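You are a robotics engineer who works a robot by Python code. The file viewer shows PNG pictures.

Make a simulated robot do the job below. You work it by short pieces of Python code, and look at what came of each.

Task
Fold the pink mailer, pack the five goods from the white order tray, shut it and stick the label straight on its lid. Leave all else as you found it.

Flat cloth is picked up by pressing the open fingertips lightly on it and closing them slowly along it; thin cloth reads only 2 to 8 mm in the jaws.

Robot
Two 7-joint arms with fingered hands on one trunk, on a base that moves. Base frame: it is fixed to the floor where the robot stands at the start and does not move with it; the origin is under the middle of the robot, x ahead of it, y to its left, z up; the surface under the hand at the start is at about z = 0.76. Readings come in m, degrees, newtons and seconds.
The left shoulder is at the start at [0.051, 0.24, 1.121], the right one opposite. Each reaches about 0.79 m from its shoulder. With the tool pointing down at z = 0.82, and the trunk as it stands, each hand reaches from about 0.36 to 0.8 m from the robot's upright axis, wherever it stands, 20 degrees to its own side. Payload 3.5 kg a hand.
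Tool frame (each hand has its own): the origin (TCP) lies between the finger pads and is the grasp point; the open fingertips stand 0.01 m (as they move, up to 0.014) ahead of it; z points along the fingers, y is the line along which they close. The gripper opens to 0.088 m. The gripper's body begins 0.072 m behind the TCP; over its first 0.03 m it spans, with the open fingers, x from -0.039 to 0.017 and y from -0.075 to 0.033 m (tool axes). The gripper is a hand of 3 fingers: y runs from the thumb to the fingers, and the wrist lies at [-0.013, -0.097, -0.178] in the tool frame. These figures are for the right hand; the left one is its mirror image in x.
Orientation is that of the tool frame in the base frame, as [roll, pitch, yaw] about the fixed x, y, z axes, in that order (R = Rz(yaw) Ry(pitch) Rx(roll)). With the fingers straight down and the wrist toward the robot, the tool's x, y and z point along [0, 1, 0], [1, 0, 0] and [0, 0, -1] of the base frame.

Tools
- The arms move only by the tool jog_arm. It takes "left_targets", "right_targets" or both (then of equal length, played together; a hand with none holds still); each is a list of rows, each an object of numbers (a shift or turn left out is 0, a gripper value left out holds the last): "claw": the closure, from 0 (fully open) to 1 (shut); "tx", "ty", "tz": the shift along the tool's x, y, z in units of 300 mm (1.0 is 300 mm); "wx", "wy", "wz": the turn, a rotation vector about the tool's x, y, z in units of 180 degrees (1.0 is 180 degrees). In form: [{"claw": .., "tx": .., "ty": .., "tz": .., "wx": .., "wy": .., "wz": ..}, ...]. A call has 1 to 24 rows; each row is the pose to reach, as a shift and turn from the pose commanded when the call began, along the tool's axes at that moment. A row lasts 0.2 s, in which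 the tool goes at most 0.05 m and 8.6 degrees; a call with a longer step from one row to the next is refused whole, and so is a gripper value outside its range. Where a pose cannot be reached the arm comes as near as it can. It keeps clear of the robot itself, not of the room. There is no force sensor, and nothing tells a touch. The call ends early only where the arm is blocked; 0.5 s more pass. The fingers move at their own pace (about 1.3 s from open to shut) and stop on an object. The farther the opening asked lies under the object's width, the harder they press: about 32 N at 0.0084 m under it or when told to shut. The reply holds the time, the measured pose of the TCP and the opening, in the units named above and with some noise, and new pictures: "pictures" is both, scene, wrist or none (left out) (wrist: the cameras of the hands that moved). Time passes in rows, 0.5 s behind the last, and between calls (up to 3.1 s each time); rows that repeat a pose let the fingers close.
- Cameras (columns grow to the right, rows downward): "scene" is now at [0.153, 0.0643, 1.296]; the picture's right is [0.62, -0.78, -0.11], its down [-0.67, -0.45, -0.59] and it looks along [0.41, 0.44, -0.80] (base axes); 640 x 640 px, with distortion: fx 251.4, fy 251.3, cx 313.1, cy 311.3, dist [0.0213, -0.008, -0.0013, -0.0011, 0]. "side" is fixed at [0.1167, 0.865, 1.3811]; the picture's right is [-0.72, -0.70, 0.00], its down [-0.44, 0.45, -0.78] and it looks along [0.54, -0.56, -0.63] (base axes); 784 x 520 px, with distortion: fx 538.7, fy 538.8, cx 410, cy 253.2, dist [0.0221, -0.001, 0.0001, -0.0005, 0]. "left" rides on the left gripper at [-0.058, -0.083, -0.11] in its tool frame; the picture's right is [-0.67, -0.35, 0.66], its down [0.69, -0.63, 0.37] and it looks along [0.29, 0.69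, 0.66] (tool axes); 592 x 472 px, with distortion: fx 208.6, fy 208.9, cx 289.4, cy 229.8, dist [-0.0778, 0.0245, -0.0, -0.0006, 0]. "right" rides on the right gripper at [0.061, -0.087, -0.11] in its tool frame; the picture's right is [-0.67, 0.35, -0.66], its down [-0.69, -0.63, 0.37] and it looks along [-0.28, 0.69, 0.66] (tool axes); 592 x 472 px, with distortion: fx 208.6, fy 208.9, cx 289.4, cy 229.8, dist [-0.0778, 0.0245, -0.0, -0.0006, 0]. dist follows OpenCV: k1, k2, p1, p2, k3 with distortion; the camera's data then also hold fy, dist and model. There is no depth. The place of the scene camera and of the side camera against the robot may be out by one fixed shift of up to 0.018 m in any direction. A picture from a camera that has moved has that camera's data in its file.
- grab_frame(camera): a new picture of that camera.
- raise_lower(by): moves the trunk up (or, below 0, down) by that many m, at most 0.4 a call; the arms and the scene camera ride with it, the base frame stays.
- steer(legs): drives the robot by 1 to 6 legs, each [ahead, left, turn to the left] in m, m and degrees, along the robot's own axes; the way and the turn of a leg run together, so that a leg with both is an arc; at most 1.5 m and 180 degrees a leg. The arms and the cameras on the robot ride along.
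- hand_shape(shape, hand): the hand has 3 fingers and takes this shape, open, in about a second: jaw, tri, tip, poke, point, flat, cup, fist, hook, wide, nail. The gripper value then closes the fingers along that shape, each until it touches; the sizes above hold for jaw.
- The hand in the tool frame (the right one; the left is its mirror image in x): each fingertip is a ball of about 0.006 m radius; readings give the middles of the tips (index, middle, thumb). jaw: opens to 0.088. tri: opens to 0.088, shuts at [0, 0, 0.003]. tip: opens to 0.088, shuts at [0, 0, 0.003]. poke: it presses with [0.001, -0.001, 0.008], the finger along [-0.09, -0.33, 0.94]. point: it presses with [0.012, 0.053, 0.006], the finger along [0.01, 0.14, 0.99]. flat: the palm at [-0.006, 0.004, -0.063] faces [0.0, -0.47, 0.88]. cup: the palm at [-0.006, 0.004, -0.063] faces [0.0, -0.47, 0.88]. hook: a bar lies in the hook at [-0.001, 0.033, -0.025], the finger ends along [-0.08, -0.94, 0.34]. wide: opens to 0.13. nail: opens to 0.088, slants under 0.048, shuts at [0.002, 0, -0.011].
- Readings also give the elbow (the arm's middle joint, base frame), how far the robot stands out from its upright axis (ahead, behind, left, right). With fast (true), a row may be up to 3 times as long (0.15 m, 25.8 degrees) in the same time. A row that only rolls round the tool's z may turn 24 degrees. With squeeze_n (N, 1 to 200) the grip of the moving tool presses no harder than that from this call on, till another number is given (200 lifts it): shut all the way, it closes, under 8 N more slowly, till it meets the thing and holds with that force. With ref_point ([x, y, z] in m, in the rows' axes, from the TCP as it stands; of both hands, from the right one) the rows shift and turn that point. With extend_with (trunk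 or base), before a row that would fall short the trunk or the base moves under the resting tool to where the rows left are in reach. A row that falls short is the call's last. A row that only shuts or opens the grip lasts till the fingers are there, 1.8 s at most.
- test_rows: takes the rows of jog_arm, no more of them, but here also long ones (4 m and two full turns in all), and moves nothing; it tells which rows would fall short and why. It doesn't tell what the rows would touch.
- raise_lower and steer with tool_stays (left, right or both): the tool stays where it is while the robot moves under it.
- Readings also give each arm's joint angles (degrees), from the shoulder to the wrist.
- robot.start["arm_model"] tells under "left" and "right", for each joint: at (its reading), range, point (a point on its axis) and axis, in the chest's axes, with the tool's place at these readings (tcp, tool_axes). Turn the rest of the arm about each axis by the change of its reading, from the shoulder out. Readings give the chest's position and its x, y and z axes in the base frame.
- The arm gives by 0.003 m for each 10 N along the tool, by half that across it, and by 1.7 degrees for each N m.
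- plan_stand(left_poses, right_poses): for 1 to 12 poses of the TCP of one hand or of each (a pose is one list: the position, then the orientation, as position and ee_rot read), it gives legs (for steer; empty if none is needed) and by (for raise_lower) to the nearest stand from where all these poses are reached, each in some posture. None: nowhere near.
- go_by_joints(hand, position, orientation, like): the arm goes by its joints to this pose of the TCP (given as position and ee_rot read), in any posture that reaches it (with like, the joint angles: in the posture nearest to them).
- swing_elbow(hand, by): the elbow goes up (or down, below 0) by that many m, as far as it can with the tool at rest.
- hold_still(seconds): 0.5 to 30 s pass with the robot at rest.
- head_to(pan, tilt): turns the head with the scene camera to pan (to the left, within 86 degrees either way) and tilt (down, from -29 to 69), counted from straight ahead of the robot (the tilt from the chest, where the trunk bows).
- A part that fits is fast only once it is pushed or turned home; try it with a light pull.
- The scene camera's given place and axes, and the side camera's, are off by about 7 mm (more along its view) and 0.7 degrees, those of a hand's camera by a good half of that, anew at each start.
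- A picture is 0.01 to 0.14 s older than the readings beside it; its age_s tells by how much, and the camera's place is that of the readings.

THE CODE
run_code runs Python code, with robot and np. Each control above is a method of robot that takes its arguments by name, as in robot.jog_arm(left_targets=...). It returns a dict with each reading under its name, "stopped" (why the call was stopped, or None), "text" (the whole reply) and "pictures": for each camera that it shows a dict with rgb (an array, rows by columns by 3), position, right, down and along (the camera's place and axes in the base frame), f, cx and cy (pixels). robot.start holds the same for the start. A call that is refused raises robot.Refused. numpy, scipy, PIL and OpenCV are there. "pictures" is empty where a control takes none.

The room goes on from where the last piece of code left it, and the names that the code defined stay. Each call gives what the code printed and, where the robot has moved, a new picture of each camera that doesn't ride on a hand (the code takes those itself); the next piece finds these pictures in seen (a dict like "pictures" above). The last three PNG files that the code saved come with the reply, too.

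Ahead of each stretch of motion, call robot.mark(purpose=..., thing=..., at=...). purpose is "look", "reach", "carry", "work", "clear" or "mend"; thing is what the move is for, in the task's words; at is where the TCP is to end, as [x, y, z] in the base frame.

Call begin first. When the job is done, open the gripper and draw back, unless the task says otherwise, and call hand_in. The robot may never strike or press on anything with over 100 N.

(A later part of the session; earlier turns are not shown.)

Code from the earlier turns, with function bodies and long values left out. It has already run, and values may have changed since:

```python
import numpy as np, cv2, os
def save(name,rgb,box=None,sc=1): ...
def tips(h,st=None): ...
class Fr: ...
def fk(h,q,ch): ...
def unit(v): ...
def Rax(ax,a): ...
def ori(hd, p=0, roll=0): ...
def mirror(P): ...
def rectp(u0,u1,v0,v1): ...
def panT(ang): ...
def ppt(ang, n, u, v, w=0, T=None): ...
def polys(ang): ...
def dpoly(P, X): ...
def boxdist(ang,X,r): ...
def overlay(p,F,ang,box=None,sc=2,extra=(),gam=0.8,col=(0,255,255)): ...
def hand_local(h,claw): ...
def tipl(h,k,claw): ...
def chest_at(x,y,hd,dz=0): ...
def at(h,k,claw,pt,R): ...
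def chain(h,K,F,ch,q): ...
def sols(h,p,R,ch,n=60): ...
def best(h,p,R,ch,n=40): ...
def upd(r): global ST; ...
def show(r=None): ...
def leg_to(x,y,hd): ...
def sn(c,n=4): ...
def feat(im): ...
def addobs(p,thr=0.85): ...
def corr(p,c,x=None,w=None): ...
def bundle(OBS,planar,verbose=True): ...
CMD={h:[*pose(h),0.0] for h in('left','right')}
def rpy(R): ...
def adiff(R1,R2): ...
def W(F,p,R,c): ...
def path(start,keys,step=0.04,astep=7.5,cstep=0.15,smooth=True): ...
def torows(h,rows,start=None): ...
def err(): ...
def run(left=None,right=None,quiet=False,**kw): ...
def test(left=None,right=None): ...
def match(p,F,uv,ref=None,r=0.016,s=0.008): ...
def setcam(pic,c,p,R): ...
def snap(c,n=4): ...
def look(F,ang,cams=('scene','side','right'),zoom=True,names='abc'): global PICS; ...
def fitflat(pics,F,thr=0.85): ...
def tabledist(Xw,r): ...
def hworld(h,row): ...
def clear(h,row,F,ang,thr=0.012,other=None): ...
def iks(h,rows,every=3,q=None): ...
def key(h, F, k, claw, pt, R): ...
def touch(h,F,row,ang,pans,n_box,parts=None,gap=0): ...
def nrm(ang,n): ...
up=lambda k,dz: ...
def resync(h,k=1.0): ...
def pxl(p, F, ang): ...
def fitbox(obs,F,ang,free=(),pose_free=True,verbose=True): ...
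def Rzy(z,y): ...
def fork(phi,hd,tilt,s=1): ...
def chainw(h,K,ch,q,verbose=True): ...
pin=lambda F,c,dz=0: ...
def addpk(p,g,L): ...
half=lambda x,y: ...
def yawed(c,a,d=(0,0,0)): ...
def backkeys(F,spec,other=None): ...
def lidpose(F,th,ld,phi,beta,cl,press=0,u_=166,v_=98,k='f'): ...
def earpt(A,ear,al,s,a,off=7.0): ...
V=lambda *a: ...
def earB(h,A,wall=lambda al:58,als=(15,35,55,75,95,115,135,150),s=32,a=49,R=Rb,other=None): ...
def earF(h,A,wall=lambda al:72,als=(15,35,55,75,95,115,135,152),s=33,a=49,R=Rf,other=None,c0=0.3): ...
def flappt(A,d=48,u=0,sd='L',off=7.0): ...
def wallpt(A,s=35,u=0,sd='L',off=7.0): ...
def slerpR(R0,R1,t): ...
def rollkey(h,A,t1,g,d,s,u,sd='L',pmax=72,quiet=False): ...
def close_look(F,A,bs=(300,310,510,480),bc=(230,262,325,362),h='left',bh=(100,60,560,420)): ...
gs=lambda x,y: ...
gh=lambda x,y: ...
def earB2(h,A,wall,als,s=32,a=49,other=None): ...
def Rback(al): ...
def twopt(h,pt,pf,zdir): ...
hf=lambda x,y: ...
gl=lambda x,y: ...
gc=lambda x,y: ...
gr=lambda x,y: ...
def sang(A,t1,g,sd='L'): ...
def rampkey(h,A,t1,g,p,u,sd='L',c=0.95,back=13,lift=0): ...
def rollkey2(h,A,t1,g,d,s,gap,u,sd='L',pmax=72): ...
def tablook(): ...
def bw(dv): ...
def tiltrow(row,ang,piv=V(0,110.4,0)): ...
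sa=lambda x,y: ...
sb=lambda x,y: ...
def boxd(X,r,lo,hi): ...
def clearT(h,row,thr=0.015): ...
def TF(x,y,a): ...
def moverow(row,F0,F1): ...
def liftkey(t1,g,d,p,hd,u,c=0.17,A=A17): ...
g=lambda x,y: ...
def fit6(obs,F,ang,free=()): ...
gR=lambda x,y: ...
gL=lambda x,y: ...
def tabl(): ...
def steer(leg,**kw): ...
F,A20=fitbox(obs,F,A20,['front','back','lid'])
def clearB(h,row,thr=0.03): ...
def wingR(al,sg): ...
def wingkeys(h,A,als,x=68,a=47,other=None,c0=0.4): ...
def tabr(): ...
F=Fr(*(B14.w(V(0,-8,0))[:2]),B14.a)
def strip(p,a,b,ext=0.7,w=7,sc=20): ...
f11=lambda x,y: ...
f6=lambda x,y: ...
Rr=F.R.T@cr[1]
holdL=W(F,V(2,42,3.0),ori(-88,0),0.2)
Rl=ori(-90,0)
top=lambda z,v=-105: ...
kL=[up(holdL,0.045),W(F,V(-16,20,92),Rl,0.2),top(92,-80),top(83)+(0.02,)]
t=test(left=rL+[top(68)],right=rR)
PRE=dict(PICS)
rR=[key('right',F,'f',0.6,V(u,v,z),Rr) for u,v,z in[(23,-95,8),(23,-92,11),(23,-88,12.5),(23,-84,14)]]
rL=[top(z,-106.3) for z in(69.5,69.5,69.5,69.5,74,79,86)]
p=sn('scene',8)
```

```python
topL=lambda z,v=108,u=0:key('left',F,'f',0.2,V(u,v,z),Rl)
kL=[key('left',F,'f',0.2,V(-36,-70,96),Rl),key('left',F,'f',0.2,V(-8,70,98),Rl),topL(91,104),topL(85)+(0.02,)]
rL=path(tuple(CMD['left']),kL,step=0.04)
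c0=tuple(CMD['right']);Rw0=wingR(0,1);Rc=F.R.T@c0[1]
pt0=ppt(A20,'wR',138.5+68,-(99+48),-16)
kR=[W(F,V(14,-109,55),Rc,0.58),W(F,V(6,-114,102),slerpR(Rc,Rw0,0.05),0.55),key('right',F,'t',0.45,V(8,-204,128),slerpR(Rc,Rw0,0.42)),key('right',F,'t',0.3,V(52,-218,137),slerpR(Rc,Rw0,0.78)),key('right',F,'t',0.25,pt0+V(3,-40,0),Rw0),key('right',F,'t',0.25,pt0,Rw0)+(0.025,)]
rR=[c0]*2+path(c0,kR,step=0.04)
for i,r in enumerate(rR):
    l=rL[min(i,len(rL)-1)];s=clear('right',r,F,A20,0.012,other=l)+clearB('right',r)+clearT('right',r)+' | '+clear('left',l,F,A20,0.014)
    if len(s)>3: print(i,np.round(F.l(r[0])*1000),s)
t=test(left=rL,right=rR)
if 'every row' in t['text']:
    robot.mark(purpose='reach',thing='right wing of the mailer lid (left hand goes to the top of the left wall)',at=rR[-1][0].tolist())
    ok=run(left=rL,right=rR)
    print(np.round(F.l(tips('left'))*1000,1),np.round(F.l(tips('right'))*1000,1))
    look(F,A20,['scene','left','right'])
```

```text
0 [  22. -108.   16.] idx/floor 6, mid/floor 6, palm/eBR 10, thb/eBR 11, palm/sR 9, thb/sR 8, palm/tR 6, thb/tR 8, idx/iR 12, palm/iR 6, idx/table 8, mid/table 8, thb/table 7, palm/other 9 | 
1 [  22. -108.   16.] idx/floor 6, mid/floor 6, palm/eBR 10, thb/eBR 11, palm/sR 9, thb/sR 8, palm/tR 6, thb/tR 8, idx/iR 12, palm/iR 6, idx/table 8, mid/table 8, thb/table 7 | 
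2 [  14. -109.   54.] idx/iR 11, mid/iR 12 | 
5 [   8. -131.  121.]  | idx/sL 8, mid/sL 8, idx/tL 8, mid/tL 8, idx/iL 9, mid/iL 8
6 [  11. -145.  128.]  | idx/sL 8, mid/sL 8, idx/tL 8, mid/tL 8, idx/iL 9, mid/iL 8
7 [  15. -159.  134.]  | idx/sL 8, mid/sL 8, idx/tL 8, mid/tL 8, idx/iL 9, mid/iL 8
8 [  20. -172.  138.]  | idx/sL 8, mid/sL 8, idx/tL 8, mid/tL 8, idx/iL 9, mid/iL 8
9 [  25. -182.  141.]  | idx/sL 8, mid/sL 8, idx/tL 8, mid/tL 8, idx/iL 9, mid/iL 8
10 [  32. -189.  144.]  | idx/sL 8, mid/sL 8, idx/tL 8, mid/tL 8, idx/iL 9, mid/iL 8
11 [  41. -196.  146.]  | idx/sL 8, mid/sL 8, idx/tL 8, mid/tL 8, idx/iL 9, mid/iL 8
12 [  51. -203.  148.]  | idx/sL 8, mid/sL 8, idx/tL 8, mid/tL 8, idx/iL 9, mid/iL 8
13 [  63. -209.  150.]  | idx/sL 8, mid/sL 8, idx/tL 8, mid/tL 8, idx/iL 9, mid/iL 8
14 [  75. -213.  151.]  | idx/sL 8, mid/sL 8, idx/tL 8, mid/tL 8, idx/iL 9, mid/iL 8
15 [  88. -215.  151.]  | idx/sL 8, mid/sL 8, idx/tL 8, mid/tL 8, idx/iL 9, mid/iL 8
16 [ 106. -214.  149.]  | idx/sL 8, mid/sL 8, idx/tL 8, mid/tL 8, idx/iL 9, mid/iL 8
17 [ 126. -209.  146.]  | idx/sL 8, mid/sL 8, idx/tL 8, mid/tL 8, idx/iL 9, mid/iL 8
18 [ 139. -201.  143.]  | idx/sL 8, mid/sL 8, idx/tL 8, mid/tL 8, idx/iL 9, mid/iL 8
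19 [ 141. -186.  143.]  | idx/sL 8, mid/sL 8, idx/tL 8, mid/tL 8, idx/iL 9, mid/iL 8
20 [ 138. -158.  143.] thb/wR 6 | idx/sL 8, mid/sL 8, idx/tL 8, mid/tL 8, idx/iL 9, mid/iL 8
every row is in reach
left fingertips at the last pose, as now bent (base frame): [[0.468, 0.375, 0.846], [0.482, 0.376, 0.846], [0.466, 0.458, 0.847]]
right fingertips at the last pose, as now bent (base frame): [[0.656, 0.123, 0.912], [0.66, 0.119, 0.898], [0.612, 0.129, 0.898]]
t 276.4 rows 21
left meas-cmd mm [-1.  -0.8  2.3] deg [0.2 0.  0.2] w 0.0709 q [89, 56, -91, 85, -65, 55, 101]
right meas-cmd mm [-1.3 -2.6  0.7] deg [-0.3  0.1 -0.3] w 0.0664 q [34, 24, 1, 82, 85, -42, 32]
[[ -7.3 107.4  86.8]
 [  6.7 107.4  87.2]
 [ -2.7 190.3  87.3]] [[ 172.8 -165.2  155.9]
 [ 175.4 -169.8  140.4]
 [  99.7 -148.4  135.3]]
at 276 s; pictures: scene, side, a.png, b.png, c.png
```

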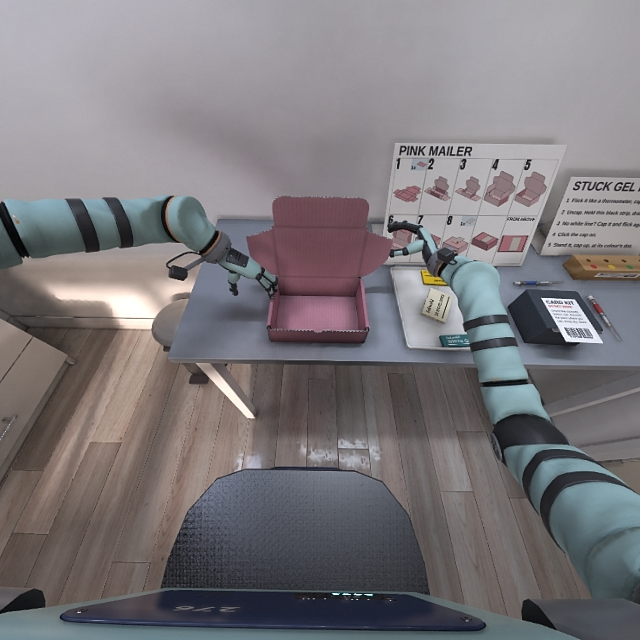

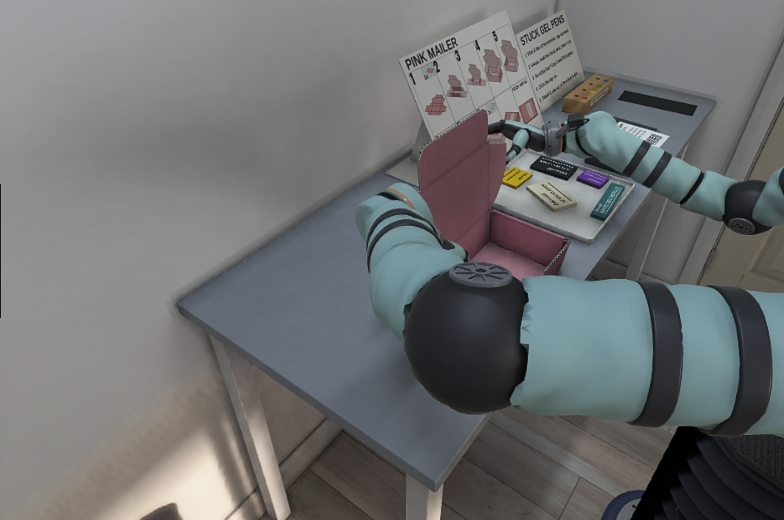

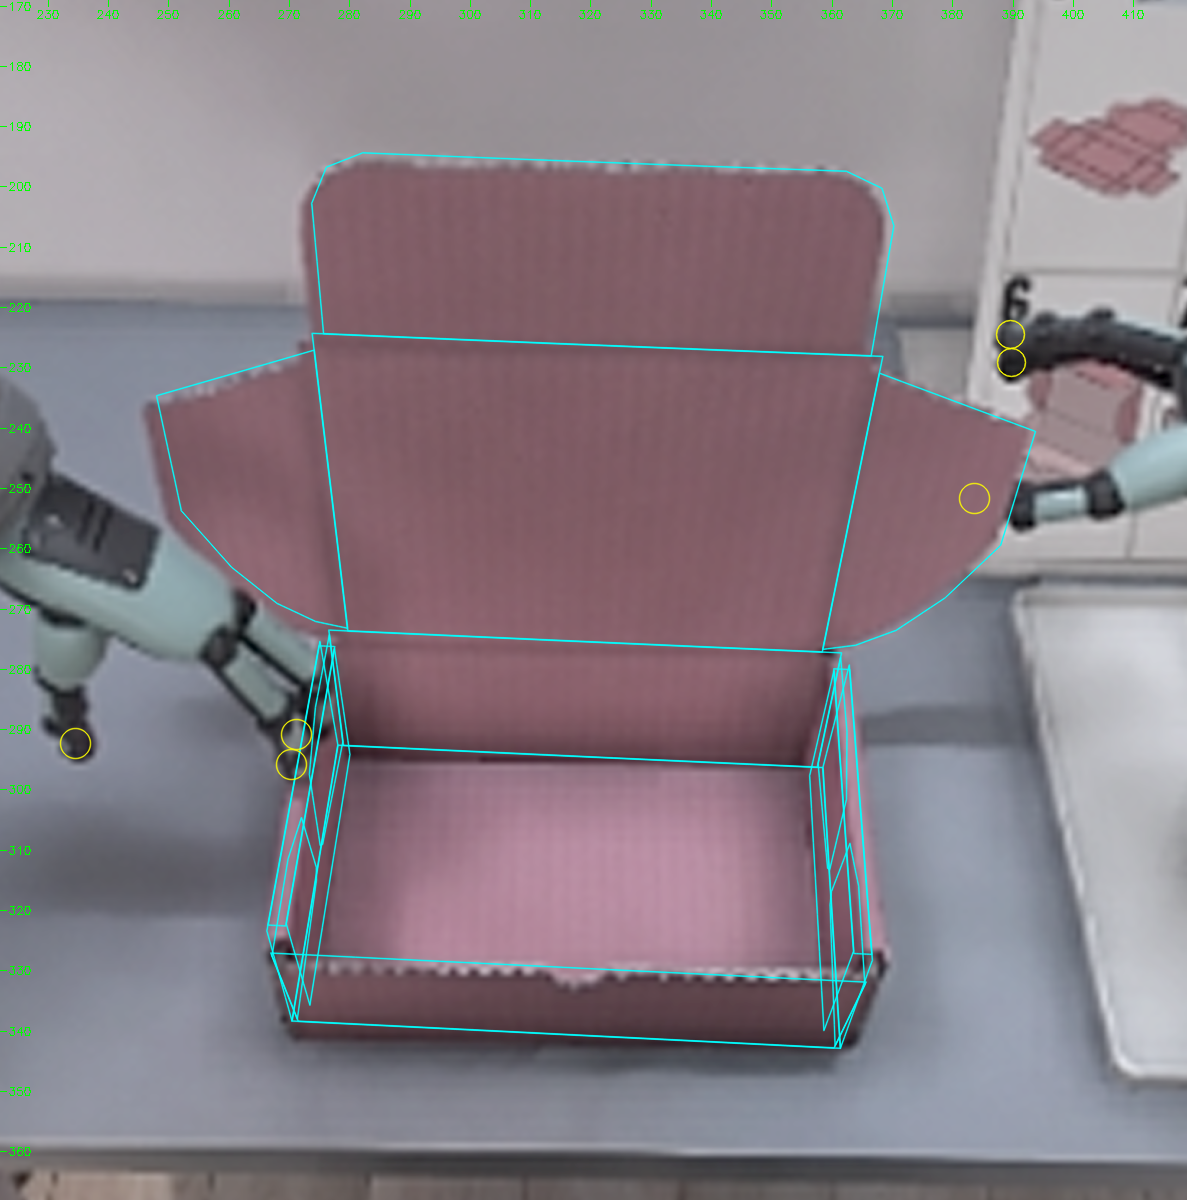

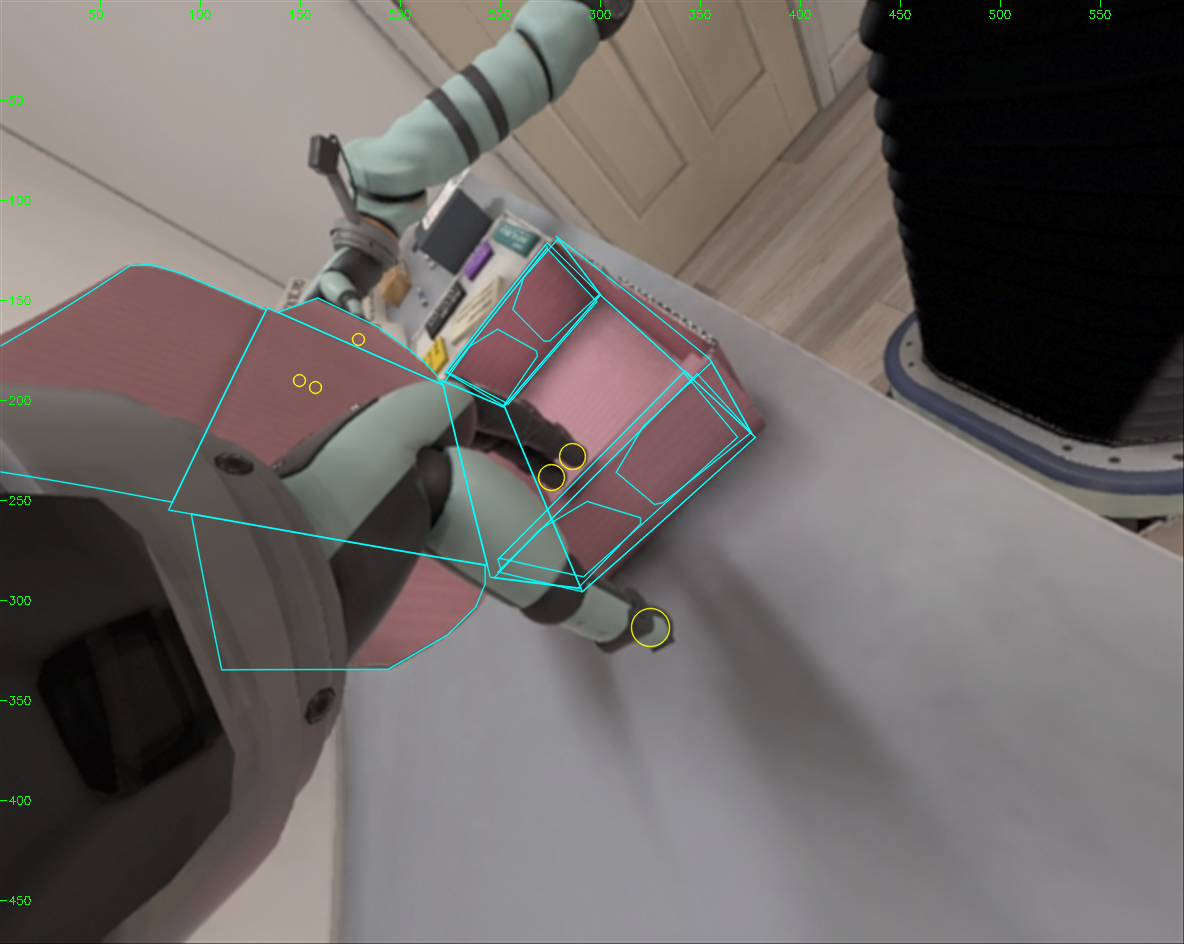

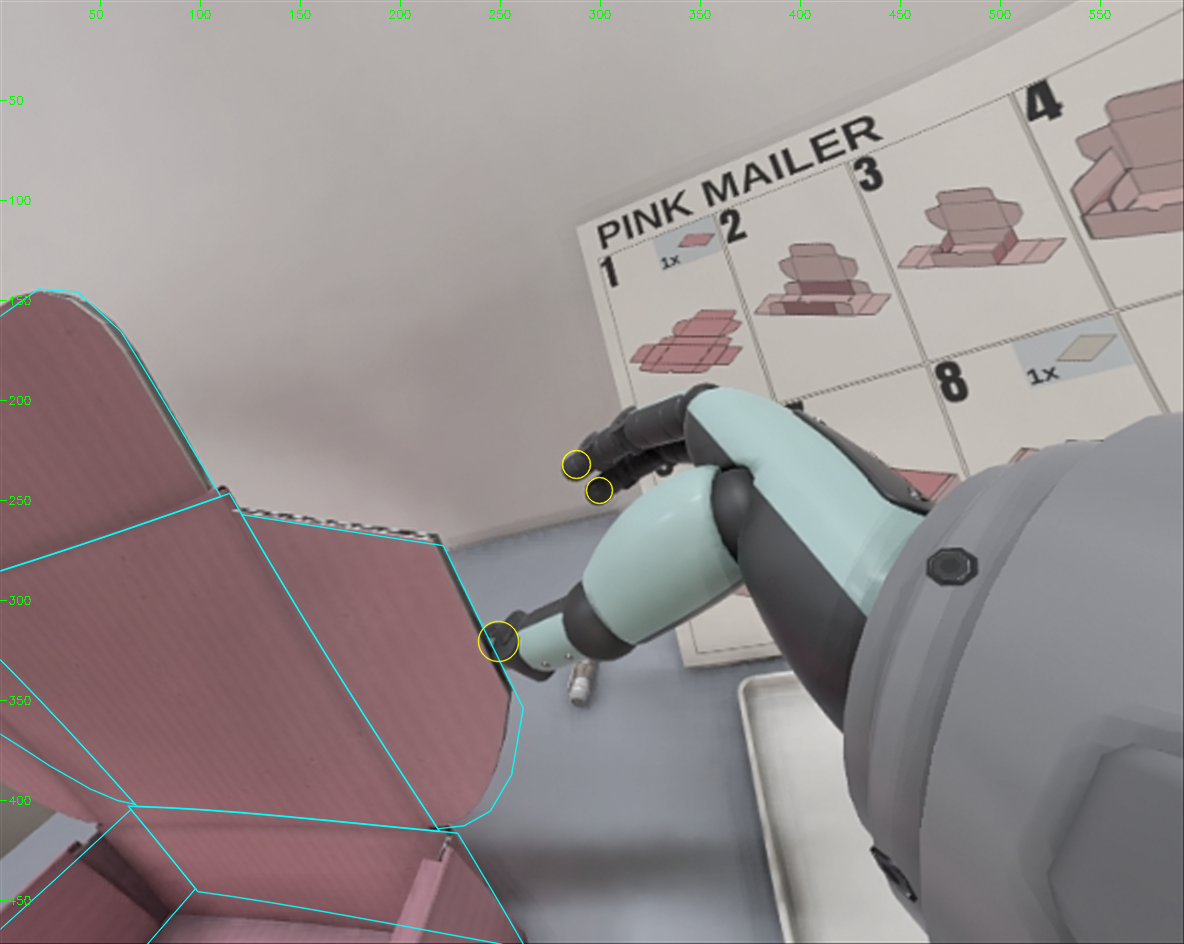

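```python
g1=pxl(PICS['scene'],F,A20)
obs=addpk(PICS['scene'],g1,[((856,1046),'floor',(-70.5,-109.5,-1)),((290,1034),'floor',(-70.5,109.5,-1)),((877,975),'front',(-138.5,-107)),((281,965),'front',(-138.5,107)),((1030,425),'wR',(248,-158.5)),((144,404),'wL',(248,158.5)),((876,352),'lid',(275.5,-99)),((300,343),'lid',(275.5,99)),((835,650),'back',(138.5,-107))])
obs+=addpk(PICS['left'],hf,[((766,424),'floor',(-70.5,109.5,-1)),((716,345),'front',(-138.5,107)),((562,238),'front',(-138.5,-107)),((320,297),'wR',(248,-158.5))])
obs+=addpk(PICS['right'],hf,[((437,541),'wR',(248,-158.5)),((224,490),'lid',(275.5,-99)),((450,828),'back',(138.5,-107)),((510,692),'wR',(197,-158.5))])
F,A20=fitbox(obs,F,A20,['front','back','lid']);B16=F
print(np.round(F.l(tips('left'))*1000,1),np.round(F.l(tips('right'))*1000,1))
p=sn('left',12);PICS['left']=p;save('a.png',overlay(p,F,A20,(230,150,400,310),7,[(t,0.006) for t in tips('left')],gam=0.7))
p=sn('scene',12);save('b.png',overlay(p,F,None,(255,270,295,345),14,[(t,0.006) for t in tips('left')]))
```

```text
pose [ 117.  -344.4] -0.0 {'front': 84.5, 'back': 82.6, 'lid': 1.8} res [1.8, 0.9, 0.8, 1.0, 1.3, 1.2, 1.0, 0.4, 0.5, 1.1, 0.0, 4.5, 2.8, 0.5, 2.3, 0.4, 2.7]
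[[  0.6 107.   86.8]
 [ 14.6 106.5  87.2]
 [  8.4 189.6  87.3]] [[ 170.1 -172.3  155.9]
 [ 172.5 -177.1  140.4]
 [  97.7 -152.7  135.3]]
at 276 s; pictures: a.png, b.png
```

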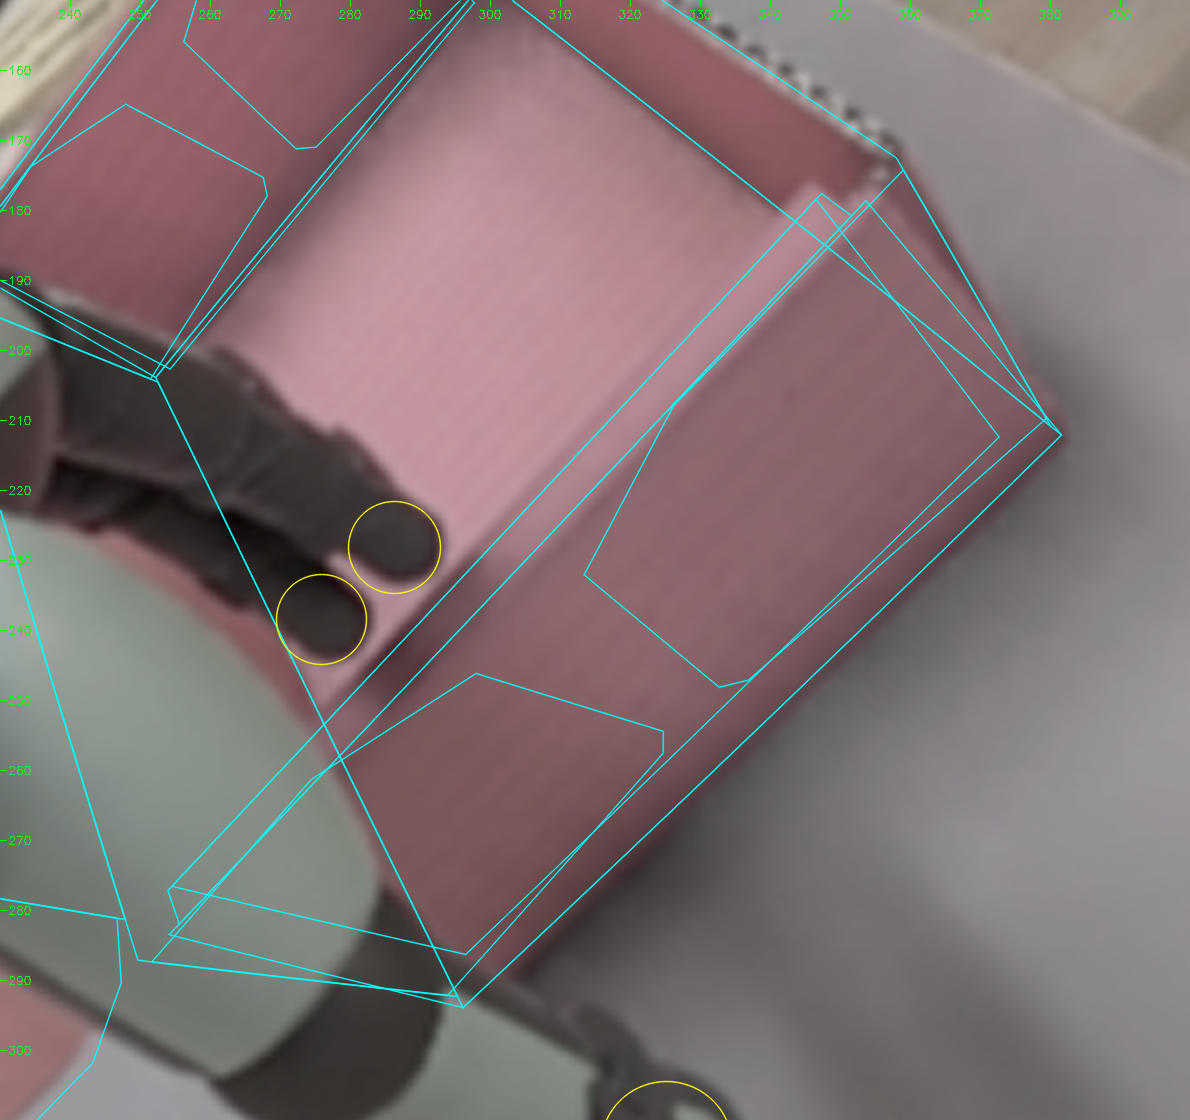

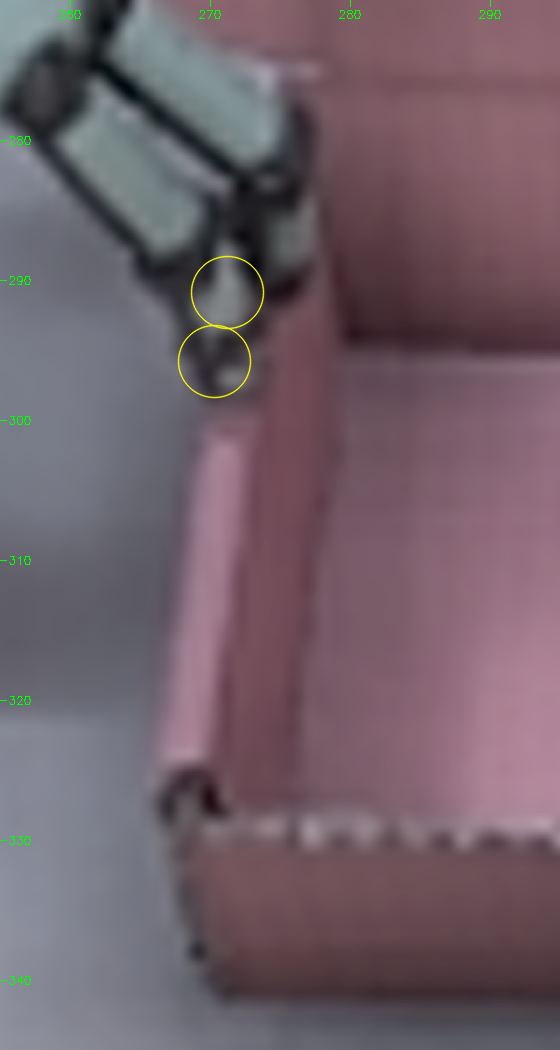

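```python
cl=tuple(CMD['left'])
rL=[up(cl,dz) for dz in(-0.004,-0.008,-0.012,-0.0155,-0.0155)]
robot.mark(purpose='work',thing='press the left side wall of the pink mailer so that its tabs lock',at=rL[-1][0].tolist())
ok=run(left=rL)
print(np.round(F.l(tips('left'))*1000,1))
tz=F.l(tips('left'))[0]*1000
if ok and tz[2]>76:
    resync('right',0.7)
    kW=wingkeys('right',A20,(15,35,55,75,95,115,130,141),other=rL[-1])
    rW=path(tuple(CMD['right']),kW)
    robot.mark(purpose='work',thing='fold the right wing of the mailer lid in',at=rW[-1][0].tolist())
    ok=run(right=rW,squeeze_n=10)
    print(np.round(F.l(tips('left'))*1000,1),np.round(F.l(tips('right'))*1000,1))
    look(F,dict(A20,wR=141,lid=A20['lid']+3),['scene','left','right'])
```

```text
t 277.6 rows 5
left meas-cmd mm [ 1.1 -1.2  8.3] deg [-1.  -0.7  0.1] w 0.0702 q [87, 55, -90, 84, -64, 54, 99]
right meas-cmd mm [-1.3 -1.8  0.8] deg [-0.3 -0.  -0.1] w 0.0664 q [34, 24, 1, 82, 85, -42, 32]
[[  2.6 106.3  78.1]
 [ 15.5 105.4  79. ]
 [ 10.5 188.9  76.9]]
15 [  75. -146.  136.] 0.25 thb/wR -0 
35 [  56. -142.  136.] 0.25 thb/wR 0 
55 [  41. -132.  134.] 0.25 thb/wR 0 
75 [  32. -118.  134.] 0.25 thb/wR -0 
95 [  29. -102.  134.] 0.25 thb/wR 0 
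115 [ 33. -85. 136.] 0.46 idx/lid 7, mid/lid 8, thb/wR 0 
130 [ 40. -74. 137.] 0.57 idx/lid 3, mid/lid 3, idx/wR 7, thb/wR 0 
141 [ 47. -67. 138.] 0.67 idx/lid -1, mid/lid 0, idx/wR 6, thb/wR -0 
t 279.9 rows 9
left meas-cmd mm [ 0.9 -3.2  9.4] deg [-1.  -0.7  0. ] w 0.0707 q [87, 55, -90, 84, -64, 54, 99]
right meas-cmd mm [-1.6 -2.7  2. ] deg [ 0.2 -0.   0.4] w 0.0323 q [32, 23, -7, 90, 92, -52, 44]
[[  2.1 104.4  79.2]
 [ 16.4 104.6  78. ]
 [ 10.1 186.9  78. ]] [[ 85.6 -69.4 145.3]
 [ 91.  -72.7 131.8]
 [ 54.4 -71.5 140.6]]
at 280 s; pictures: scene, side, a.png, b.png, c.png
```

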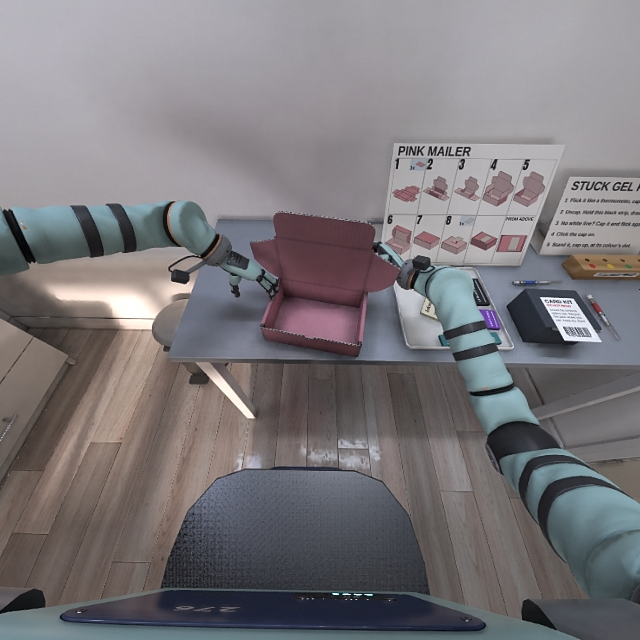

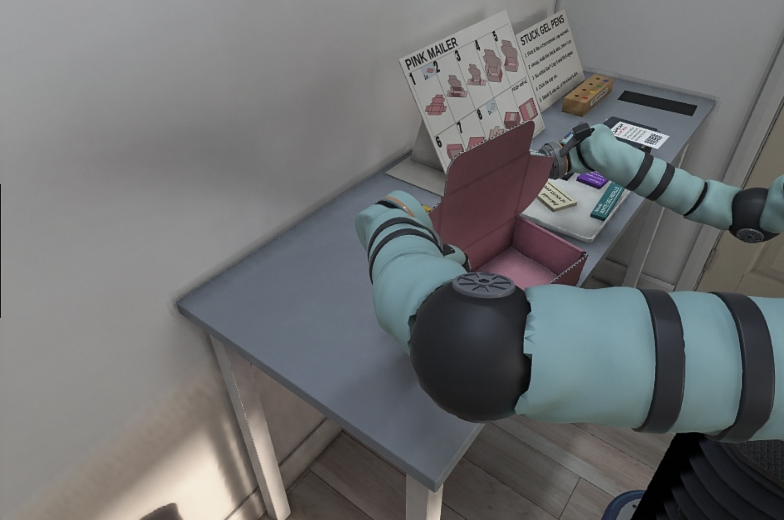

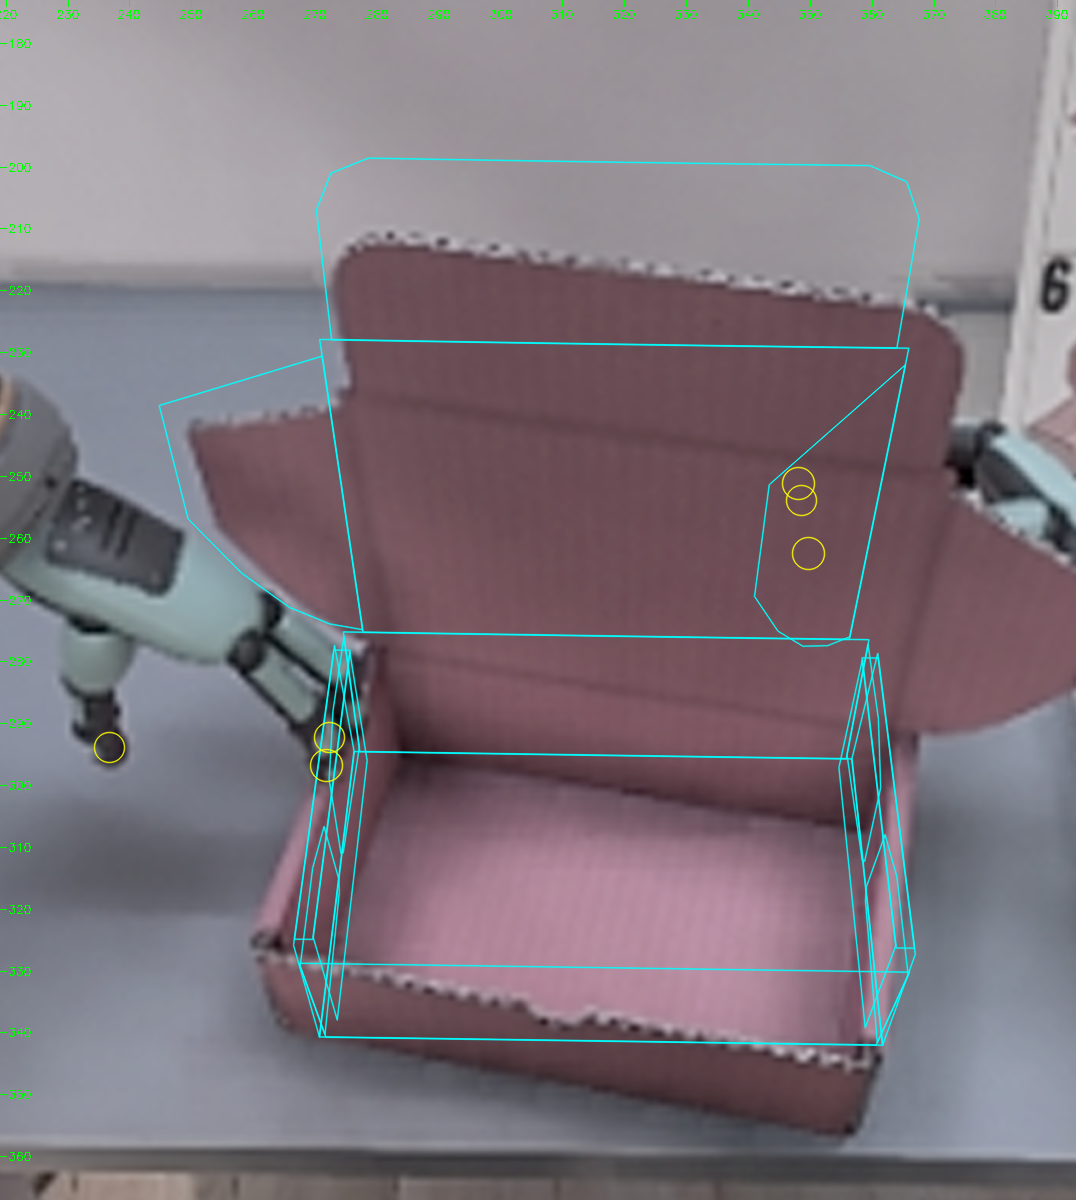

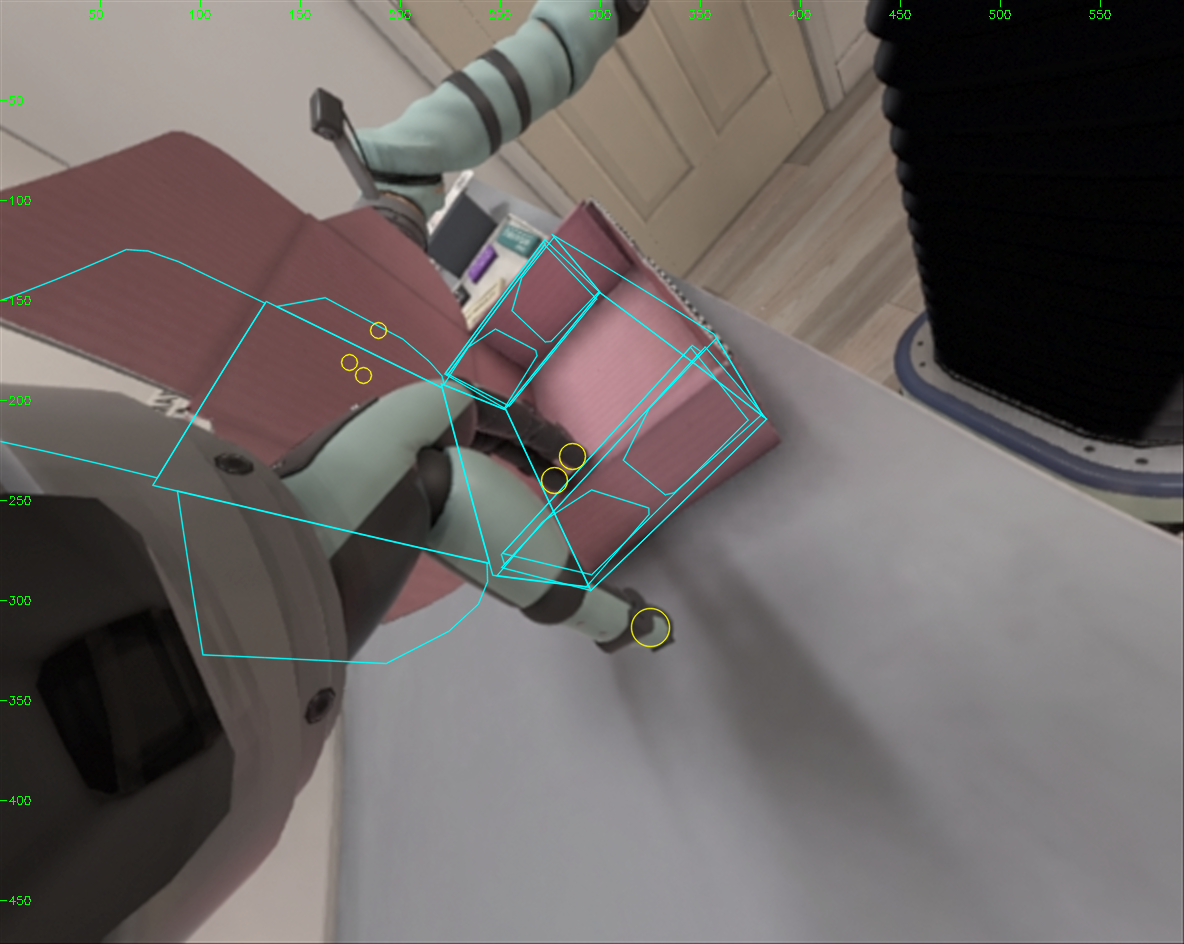

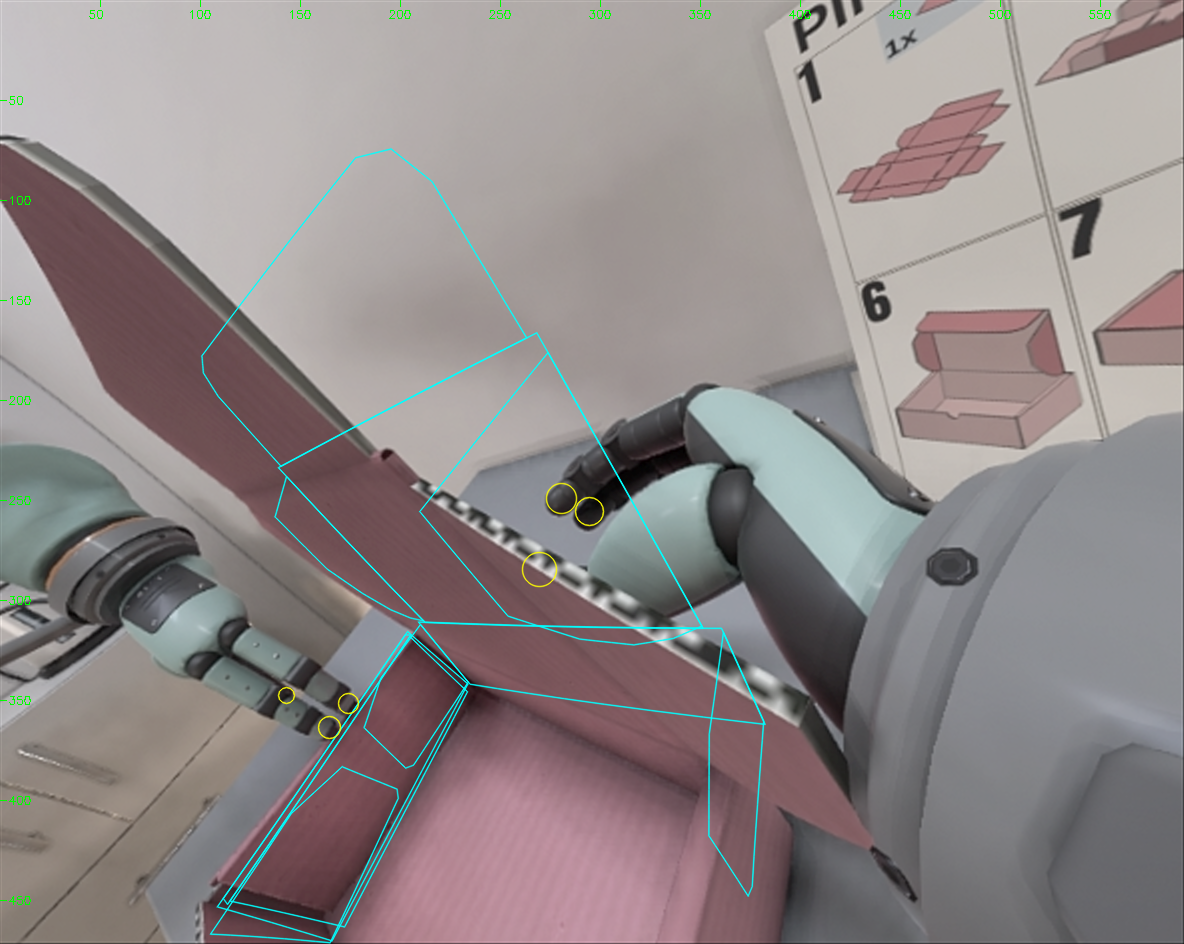

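```python
g1=pxl(PICS['scene'],F,dict(A20,wR=141,lid=A20['lid']+3))
obs=addpk(PICS['scene'],g1,[((853,1135),'floor',(-70.5,-109.5,-1)),((280,1026),'floor',(-70.5,109.5,-1)),((872,1063),'front',(-138.5,-107)),((262,950),'front',(-138.5,107)),((188,427),'wL',(248,158.5)),((345,387),'lid',(275.5,99)),((915,735),'back',(138.5,-107)),((372,648),'back',(138.5,107))])
obs+=addpk(PICS['left'],hf,[((781,440),'floor',(-70.5,109.5,-1)),((732,352),'front',(-138.5,107)),((592,200),'front',(-138.5,-107)),((372,207),'wR',(248,-158.5)),((311,214),'lid',(275.5,-99))])
obs+=addpk(PICS['right'],hf,[((803,715),'wR',(248,-158.5)),((387,455),'lid',(275.5,-99)),((203,903),'front',(-138.5,107))])
G0=Fr(*(F.w(V(-20,0,0))[:2]),F.a-10)
F,A21=fitbox(obs,G0,dict(A20,lid=12,back=86),['front','back','lid','wR']);B17=F
print(np.round(F.l(tips('left'))*1000,1),np.round(F.l(tips('right'))*1000,1),clear('right',tuple(CMD['right']),F,A21,0.02))
save('a.png',overlay(PICS['scene'],F,A21,(230,195,410,365),6.5,[]));save('b.png',overlay(PICS['right'],F,A21,None,2,[]))
```

```text
pose [  99.2 -340.4] -10.63 {'front': 84.8, 'back': 91.7, 'lid': 1.9, 'wR': 13.3} res [1.9, 0.5, 1.7, 1.4, 1.0, 1.2, 2.8, 0.9, 0.4, 2.2, 0.6, 1.2, 3.0, 0.3, 12.5, 0.8]
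[[  1.1 102.4  79.2]
 [ 15.1 105.3  78. ]
 [ -6.2 185.   78. ]] [[115.2 -53.  145.3]
 [121.1 -55.3 131.8]
 [ 85.  -60.8 140.6]] thb/lid 4, cam/wR 17, flange/wR -4, palm/wR 11, thb/wR 4, wrist/wR 18
at 280 s; pictures: a.png, b.png
```

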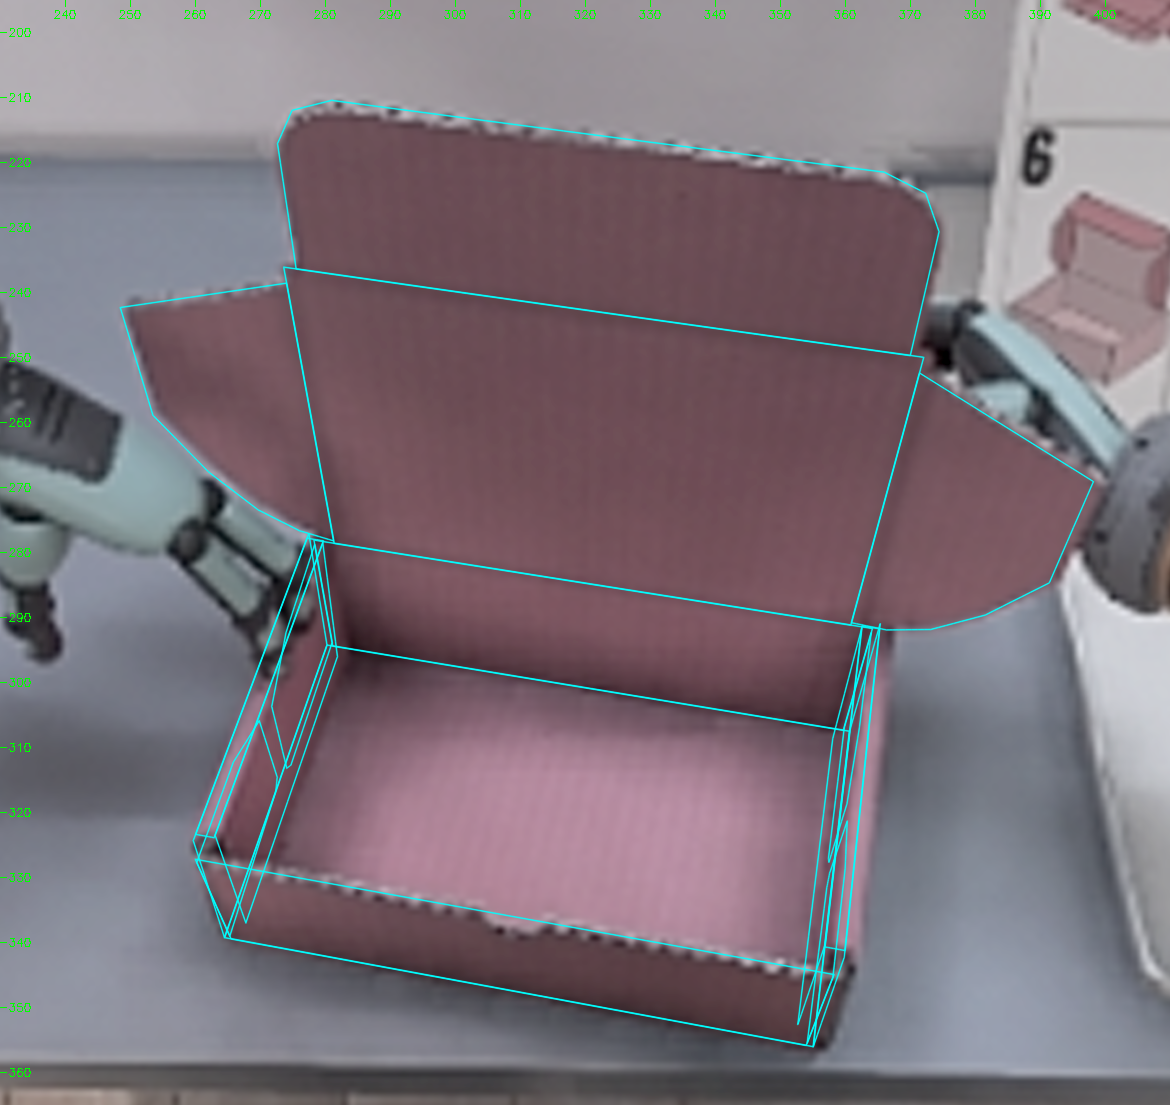

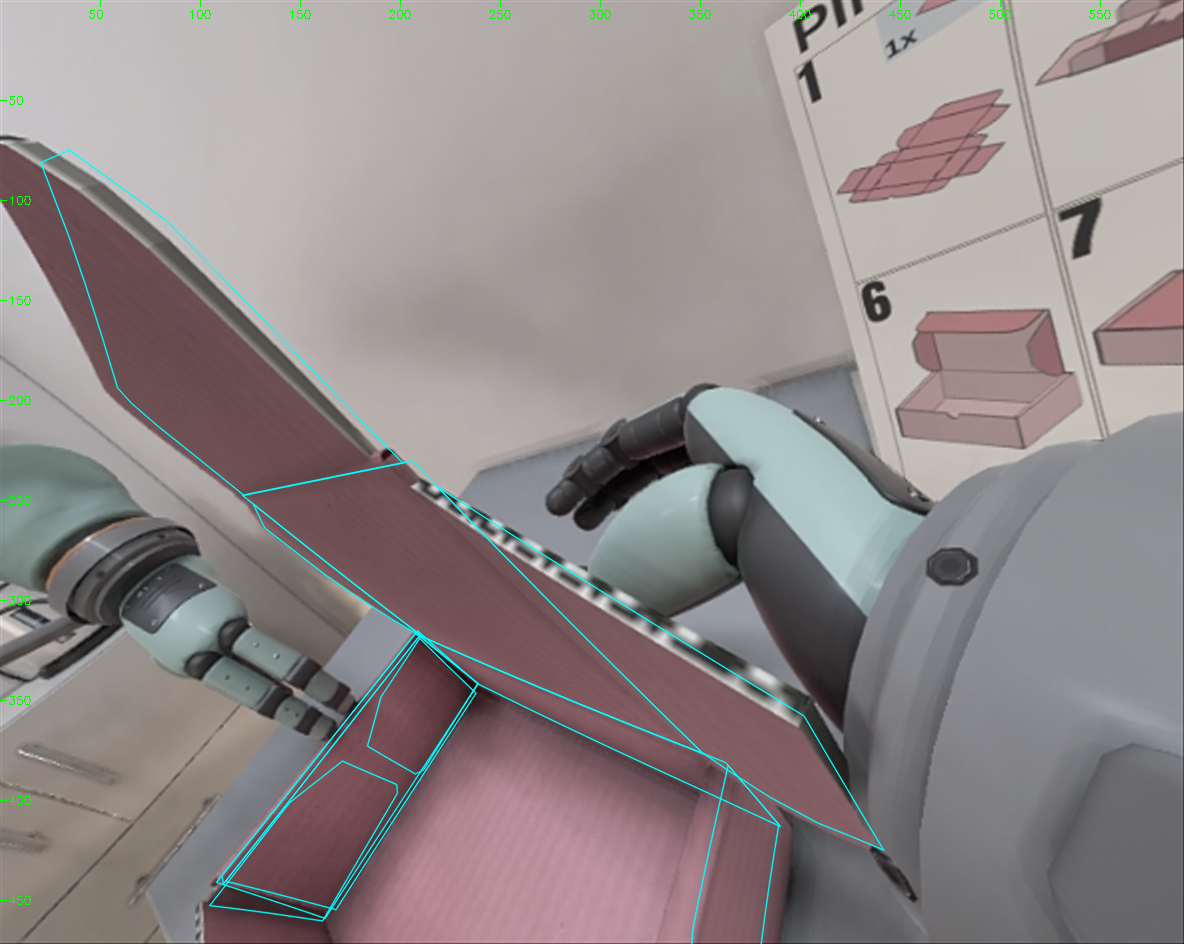

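```python
def wingR(al,sg): return fork(np.interp(al,[0,75],[94,90]),sg*np.interp(al,[0,110],[84,88]),np.interp(al,[0,90],[16,14]))
def wingkeys(h,A,als,x=64,a=47,other=None,flex=([0,15,45,100,140],[0,3,6,5,0]),bk=([0,15,100,140],[86,91,91,88])):
    sg=1 if h=='right' else -1;w='wR' if sg>0 else 'wL';ks=[]
    for al in als:
        R=wingR(al,sg);a2=dict(A,lid=A['lid']+np.interp(al,*flex),back=np.interp(al,*bk));a2[w]=al
        pt=ppt(a2,w,138.5+x,-sg*(99+a),-7)
        n=-nrm(a2,'lid');d=np.dot(pt-ppt(a2,'lid',200,0),n)
        gap=(d*1000+np.interp(al,[90,141],[22,7]))/abs(np.dot(R[:,1],n))
        c=float(np.clip((100-gap)/87,0.25,1))
        if al<=95:c=0.25
        ks.append(key(h,F,'t',c,pt,R)+(0.016,))
        print(al,np.round(pt*1000),round(c,2),clear(h,ks[-1],F,a2,0.008,other=other),clearB(h,ks[-1]))
    return ks
c0=tuple(CMD['right']);Rc=F.R.T@c0[1];Ar=dict(A21,back=84,wR=11)
pt0=ppt(Ar,'wR',138.5+64,-(99+49),-13)
kR=[key('right',F,'t',0.5,V(92,-95,138),slerpR(Rc,wingR(0,1),0.2)),key('right',F,'t',0.3,V(95,-130,135),slerpR(Rc,wingR(0,1),0.7)),key('right',F,'t',0.25,pt0,wingR(0,1))]
rR=path(c0,kR,step=0.025,cstep=0.12);print(np.round(pt0*1000))
holdL=W(F,V(-5,-8,2.0),ori(-80,0),0.2);cl=tuple(CMD['left'])
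kL=[up(cl,0.024)+(0.02,),W(F,V(-3,60,99),ori(-80,0),0.2),W(F,V(-5,5,80),ori(-80,0),0.2),up(holdL,0.02)+(0.03,),holdL+(0.01,)]
rL=[cl]*(len(rR)-1)+path(cl,kL,step=0.04)
print([(i,clear('left',r,F,Ar,0.012)) for i,r in enumerate(rL[len(rR):]) if clear('left',r,F,Ar,0.012)],clear('left',holdL,F,dict(A21,lid=10),0.02))
kW=wingkeys('right',A21,(22,40,60),other=holdL);rW=path(rR[-1],kW)
t=test(left=rL,right=rR+[rR[-1]]*(len(rL)-len(rR))+rW)
if 'every row' in t['text']:
    robot.mark(purpose='mend',thing='hold the floor of the pink mailer and set the thumb behind the right wing again',at=rR[-1][0].tolist())
    ok=run(left=rL,right=rR)
    print(np.round(F.l(tips('left'))*1000,1),np.round(F.l(tips('right'))*1000,1))
    if ok:
        robot.mark(purpose='work',thing='fold the right wing of the mailer lid in',at=rW[-1][0].tolist())
        ok=run(right=rW)
    print(np.round(F.l(tips('left'))*1000,1),np.round(F.l(tips('right'))*1000,1))
    Ax=dict(A21,wR=60,lid=7,back=91);look(F,Ax,['scene','right'])
```

```text
[  86. -150.  132.]
[(6, 'idx/floor 8, mid/floor 7, thb/floor 9, idx/table 10, mid/table 9, thb/table 11'), (7, 'idx/floor -3, mid/floor -4, thb/floor -2, idx/table -1, mid/table -2, thb/table -0'), (8, 'idx/floor -6, mid/floor -6, thb/floor -7, idx/table -6, mid/table -7, thb/table -5')] idx/floor -6, mid/floor -6, thb/floor -7, wrist/lid -2, wrist/tuck -0, wrist/wL -1, idx/table -6, mid/table -7, thb/table -5
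22 [  51. -145.  131.] 0.25 thb/wR -0 
40 [  35. -140.  129.] 0.25 thb/wR 0 
60 [  23. -129.  127.] 0.25 thb/wR -0 
every row is in reach
left fingertips at the last pose, as now bent (base frame): [[0.458, 0.221, 0.76], [0.472, 0.224, 0.759], [0.453, 0.304, 0.761]]
right fingertips at the last pose, as now bent (base frame): [[0.534, 0.136, 0.893], [0.538, 0.132, 0.88], [0.504, 0.136, 0.889]]
t 284.0 rows 14
left meas-cmd mm [ 2.5 -3.3  9.9] deg [-0.5 -0.6  0.3] w 0.07 q [88, 32, -96, 77, -73, 37, 124]
right meas-cmd mm [ 0.7 -0.7  0.2] deg [0.2 0.  0.1] w 0.0661 q [25, 26, 2, 94, 87, -46, 42]
[[  0.7 -51.9   9.3]
 [ 14.2 -49.    9.6]
 [ -9.4  30.5   8.8]] [[ 163.3 -153.7  143.8]
 [ 163.7 -157.3  128.7]
 [  86.5 -149.   132. ]]
t 285.5 rows 5
left meas-cmd mm [ 2.5 -3.  10.1] deg [-0.7 -0.7  0.1] w 0.0699 q [87, 32, -96, 77, -72, 37, 124]
right meas-cmd mm [ 1.1 -1.3  1. ] deg [ 0.1 -0.1 -0. ] w 0.0643 q [16, 24, 0, 107, 79, -46, 53]
[[  0.5 -51.6   9.6]
 [ 14.  -48.7  10. ]
 [ -9.9  30.9   9.1]] [[ 101.8 -132.   134.3]
 [ 101.4 -135.2  119.2]
 [  23.1 -128.6  128.3]]
at 286 s; pictures: scene, side, a.png, b.png
```

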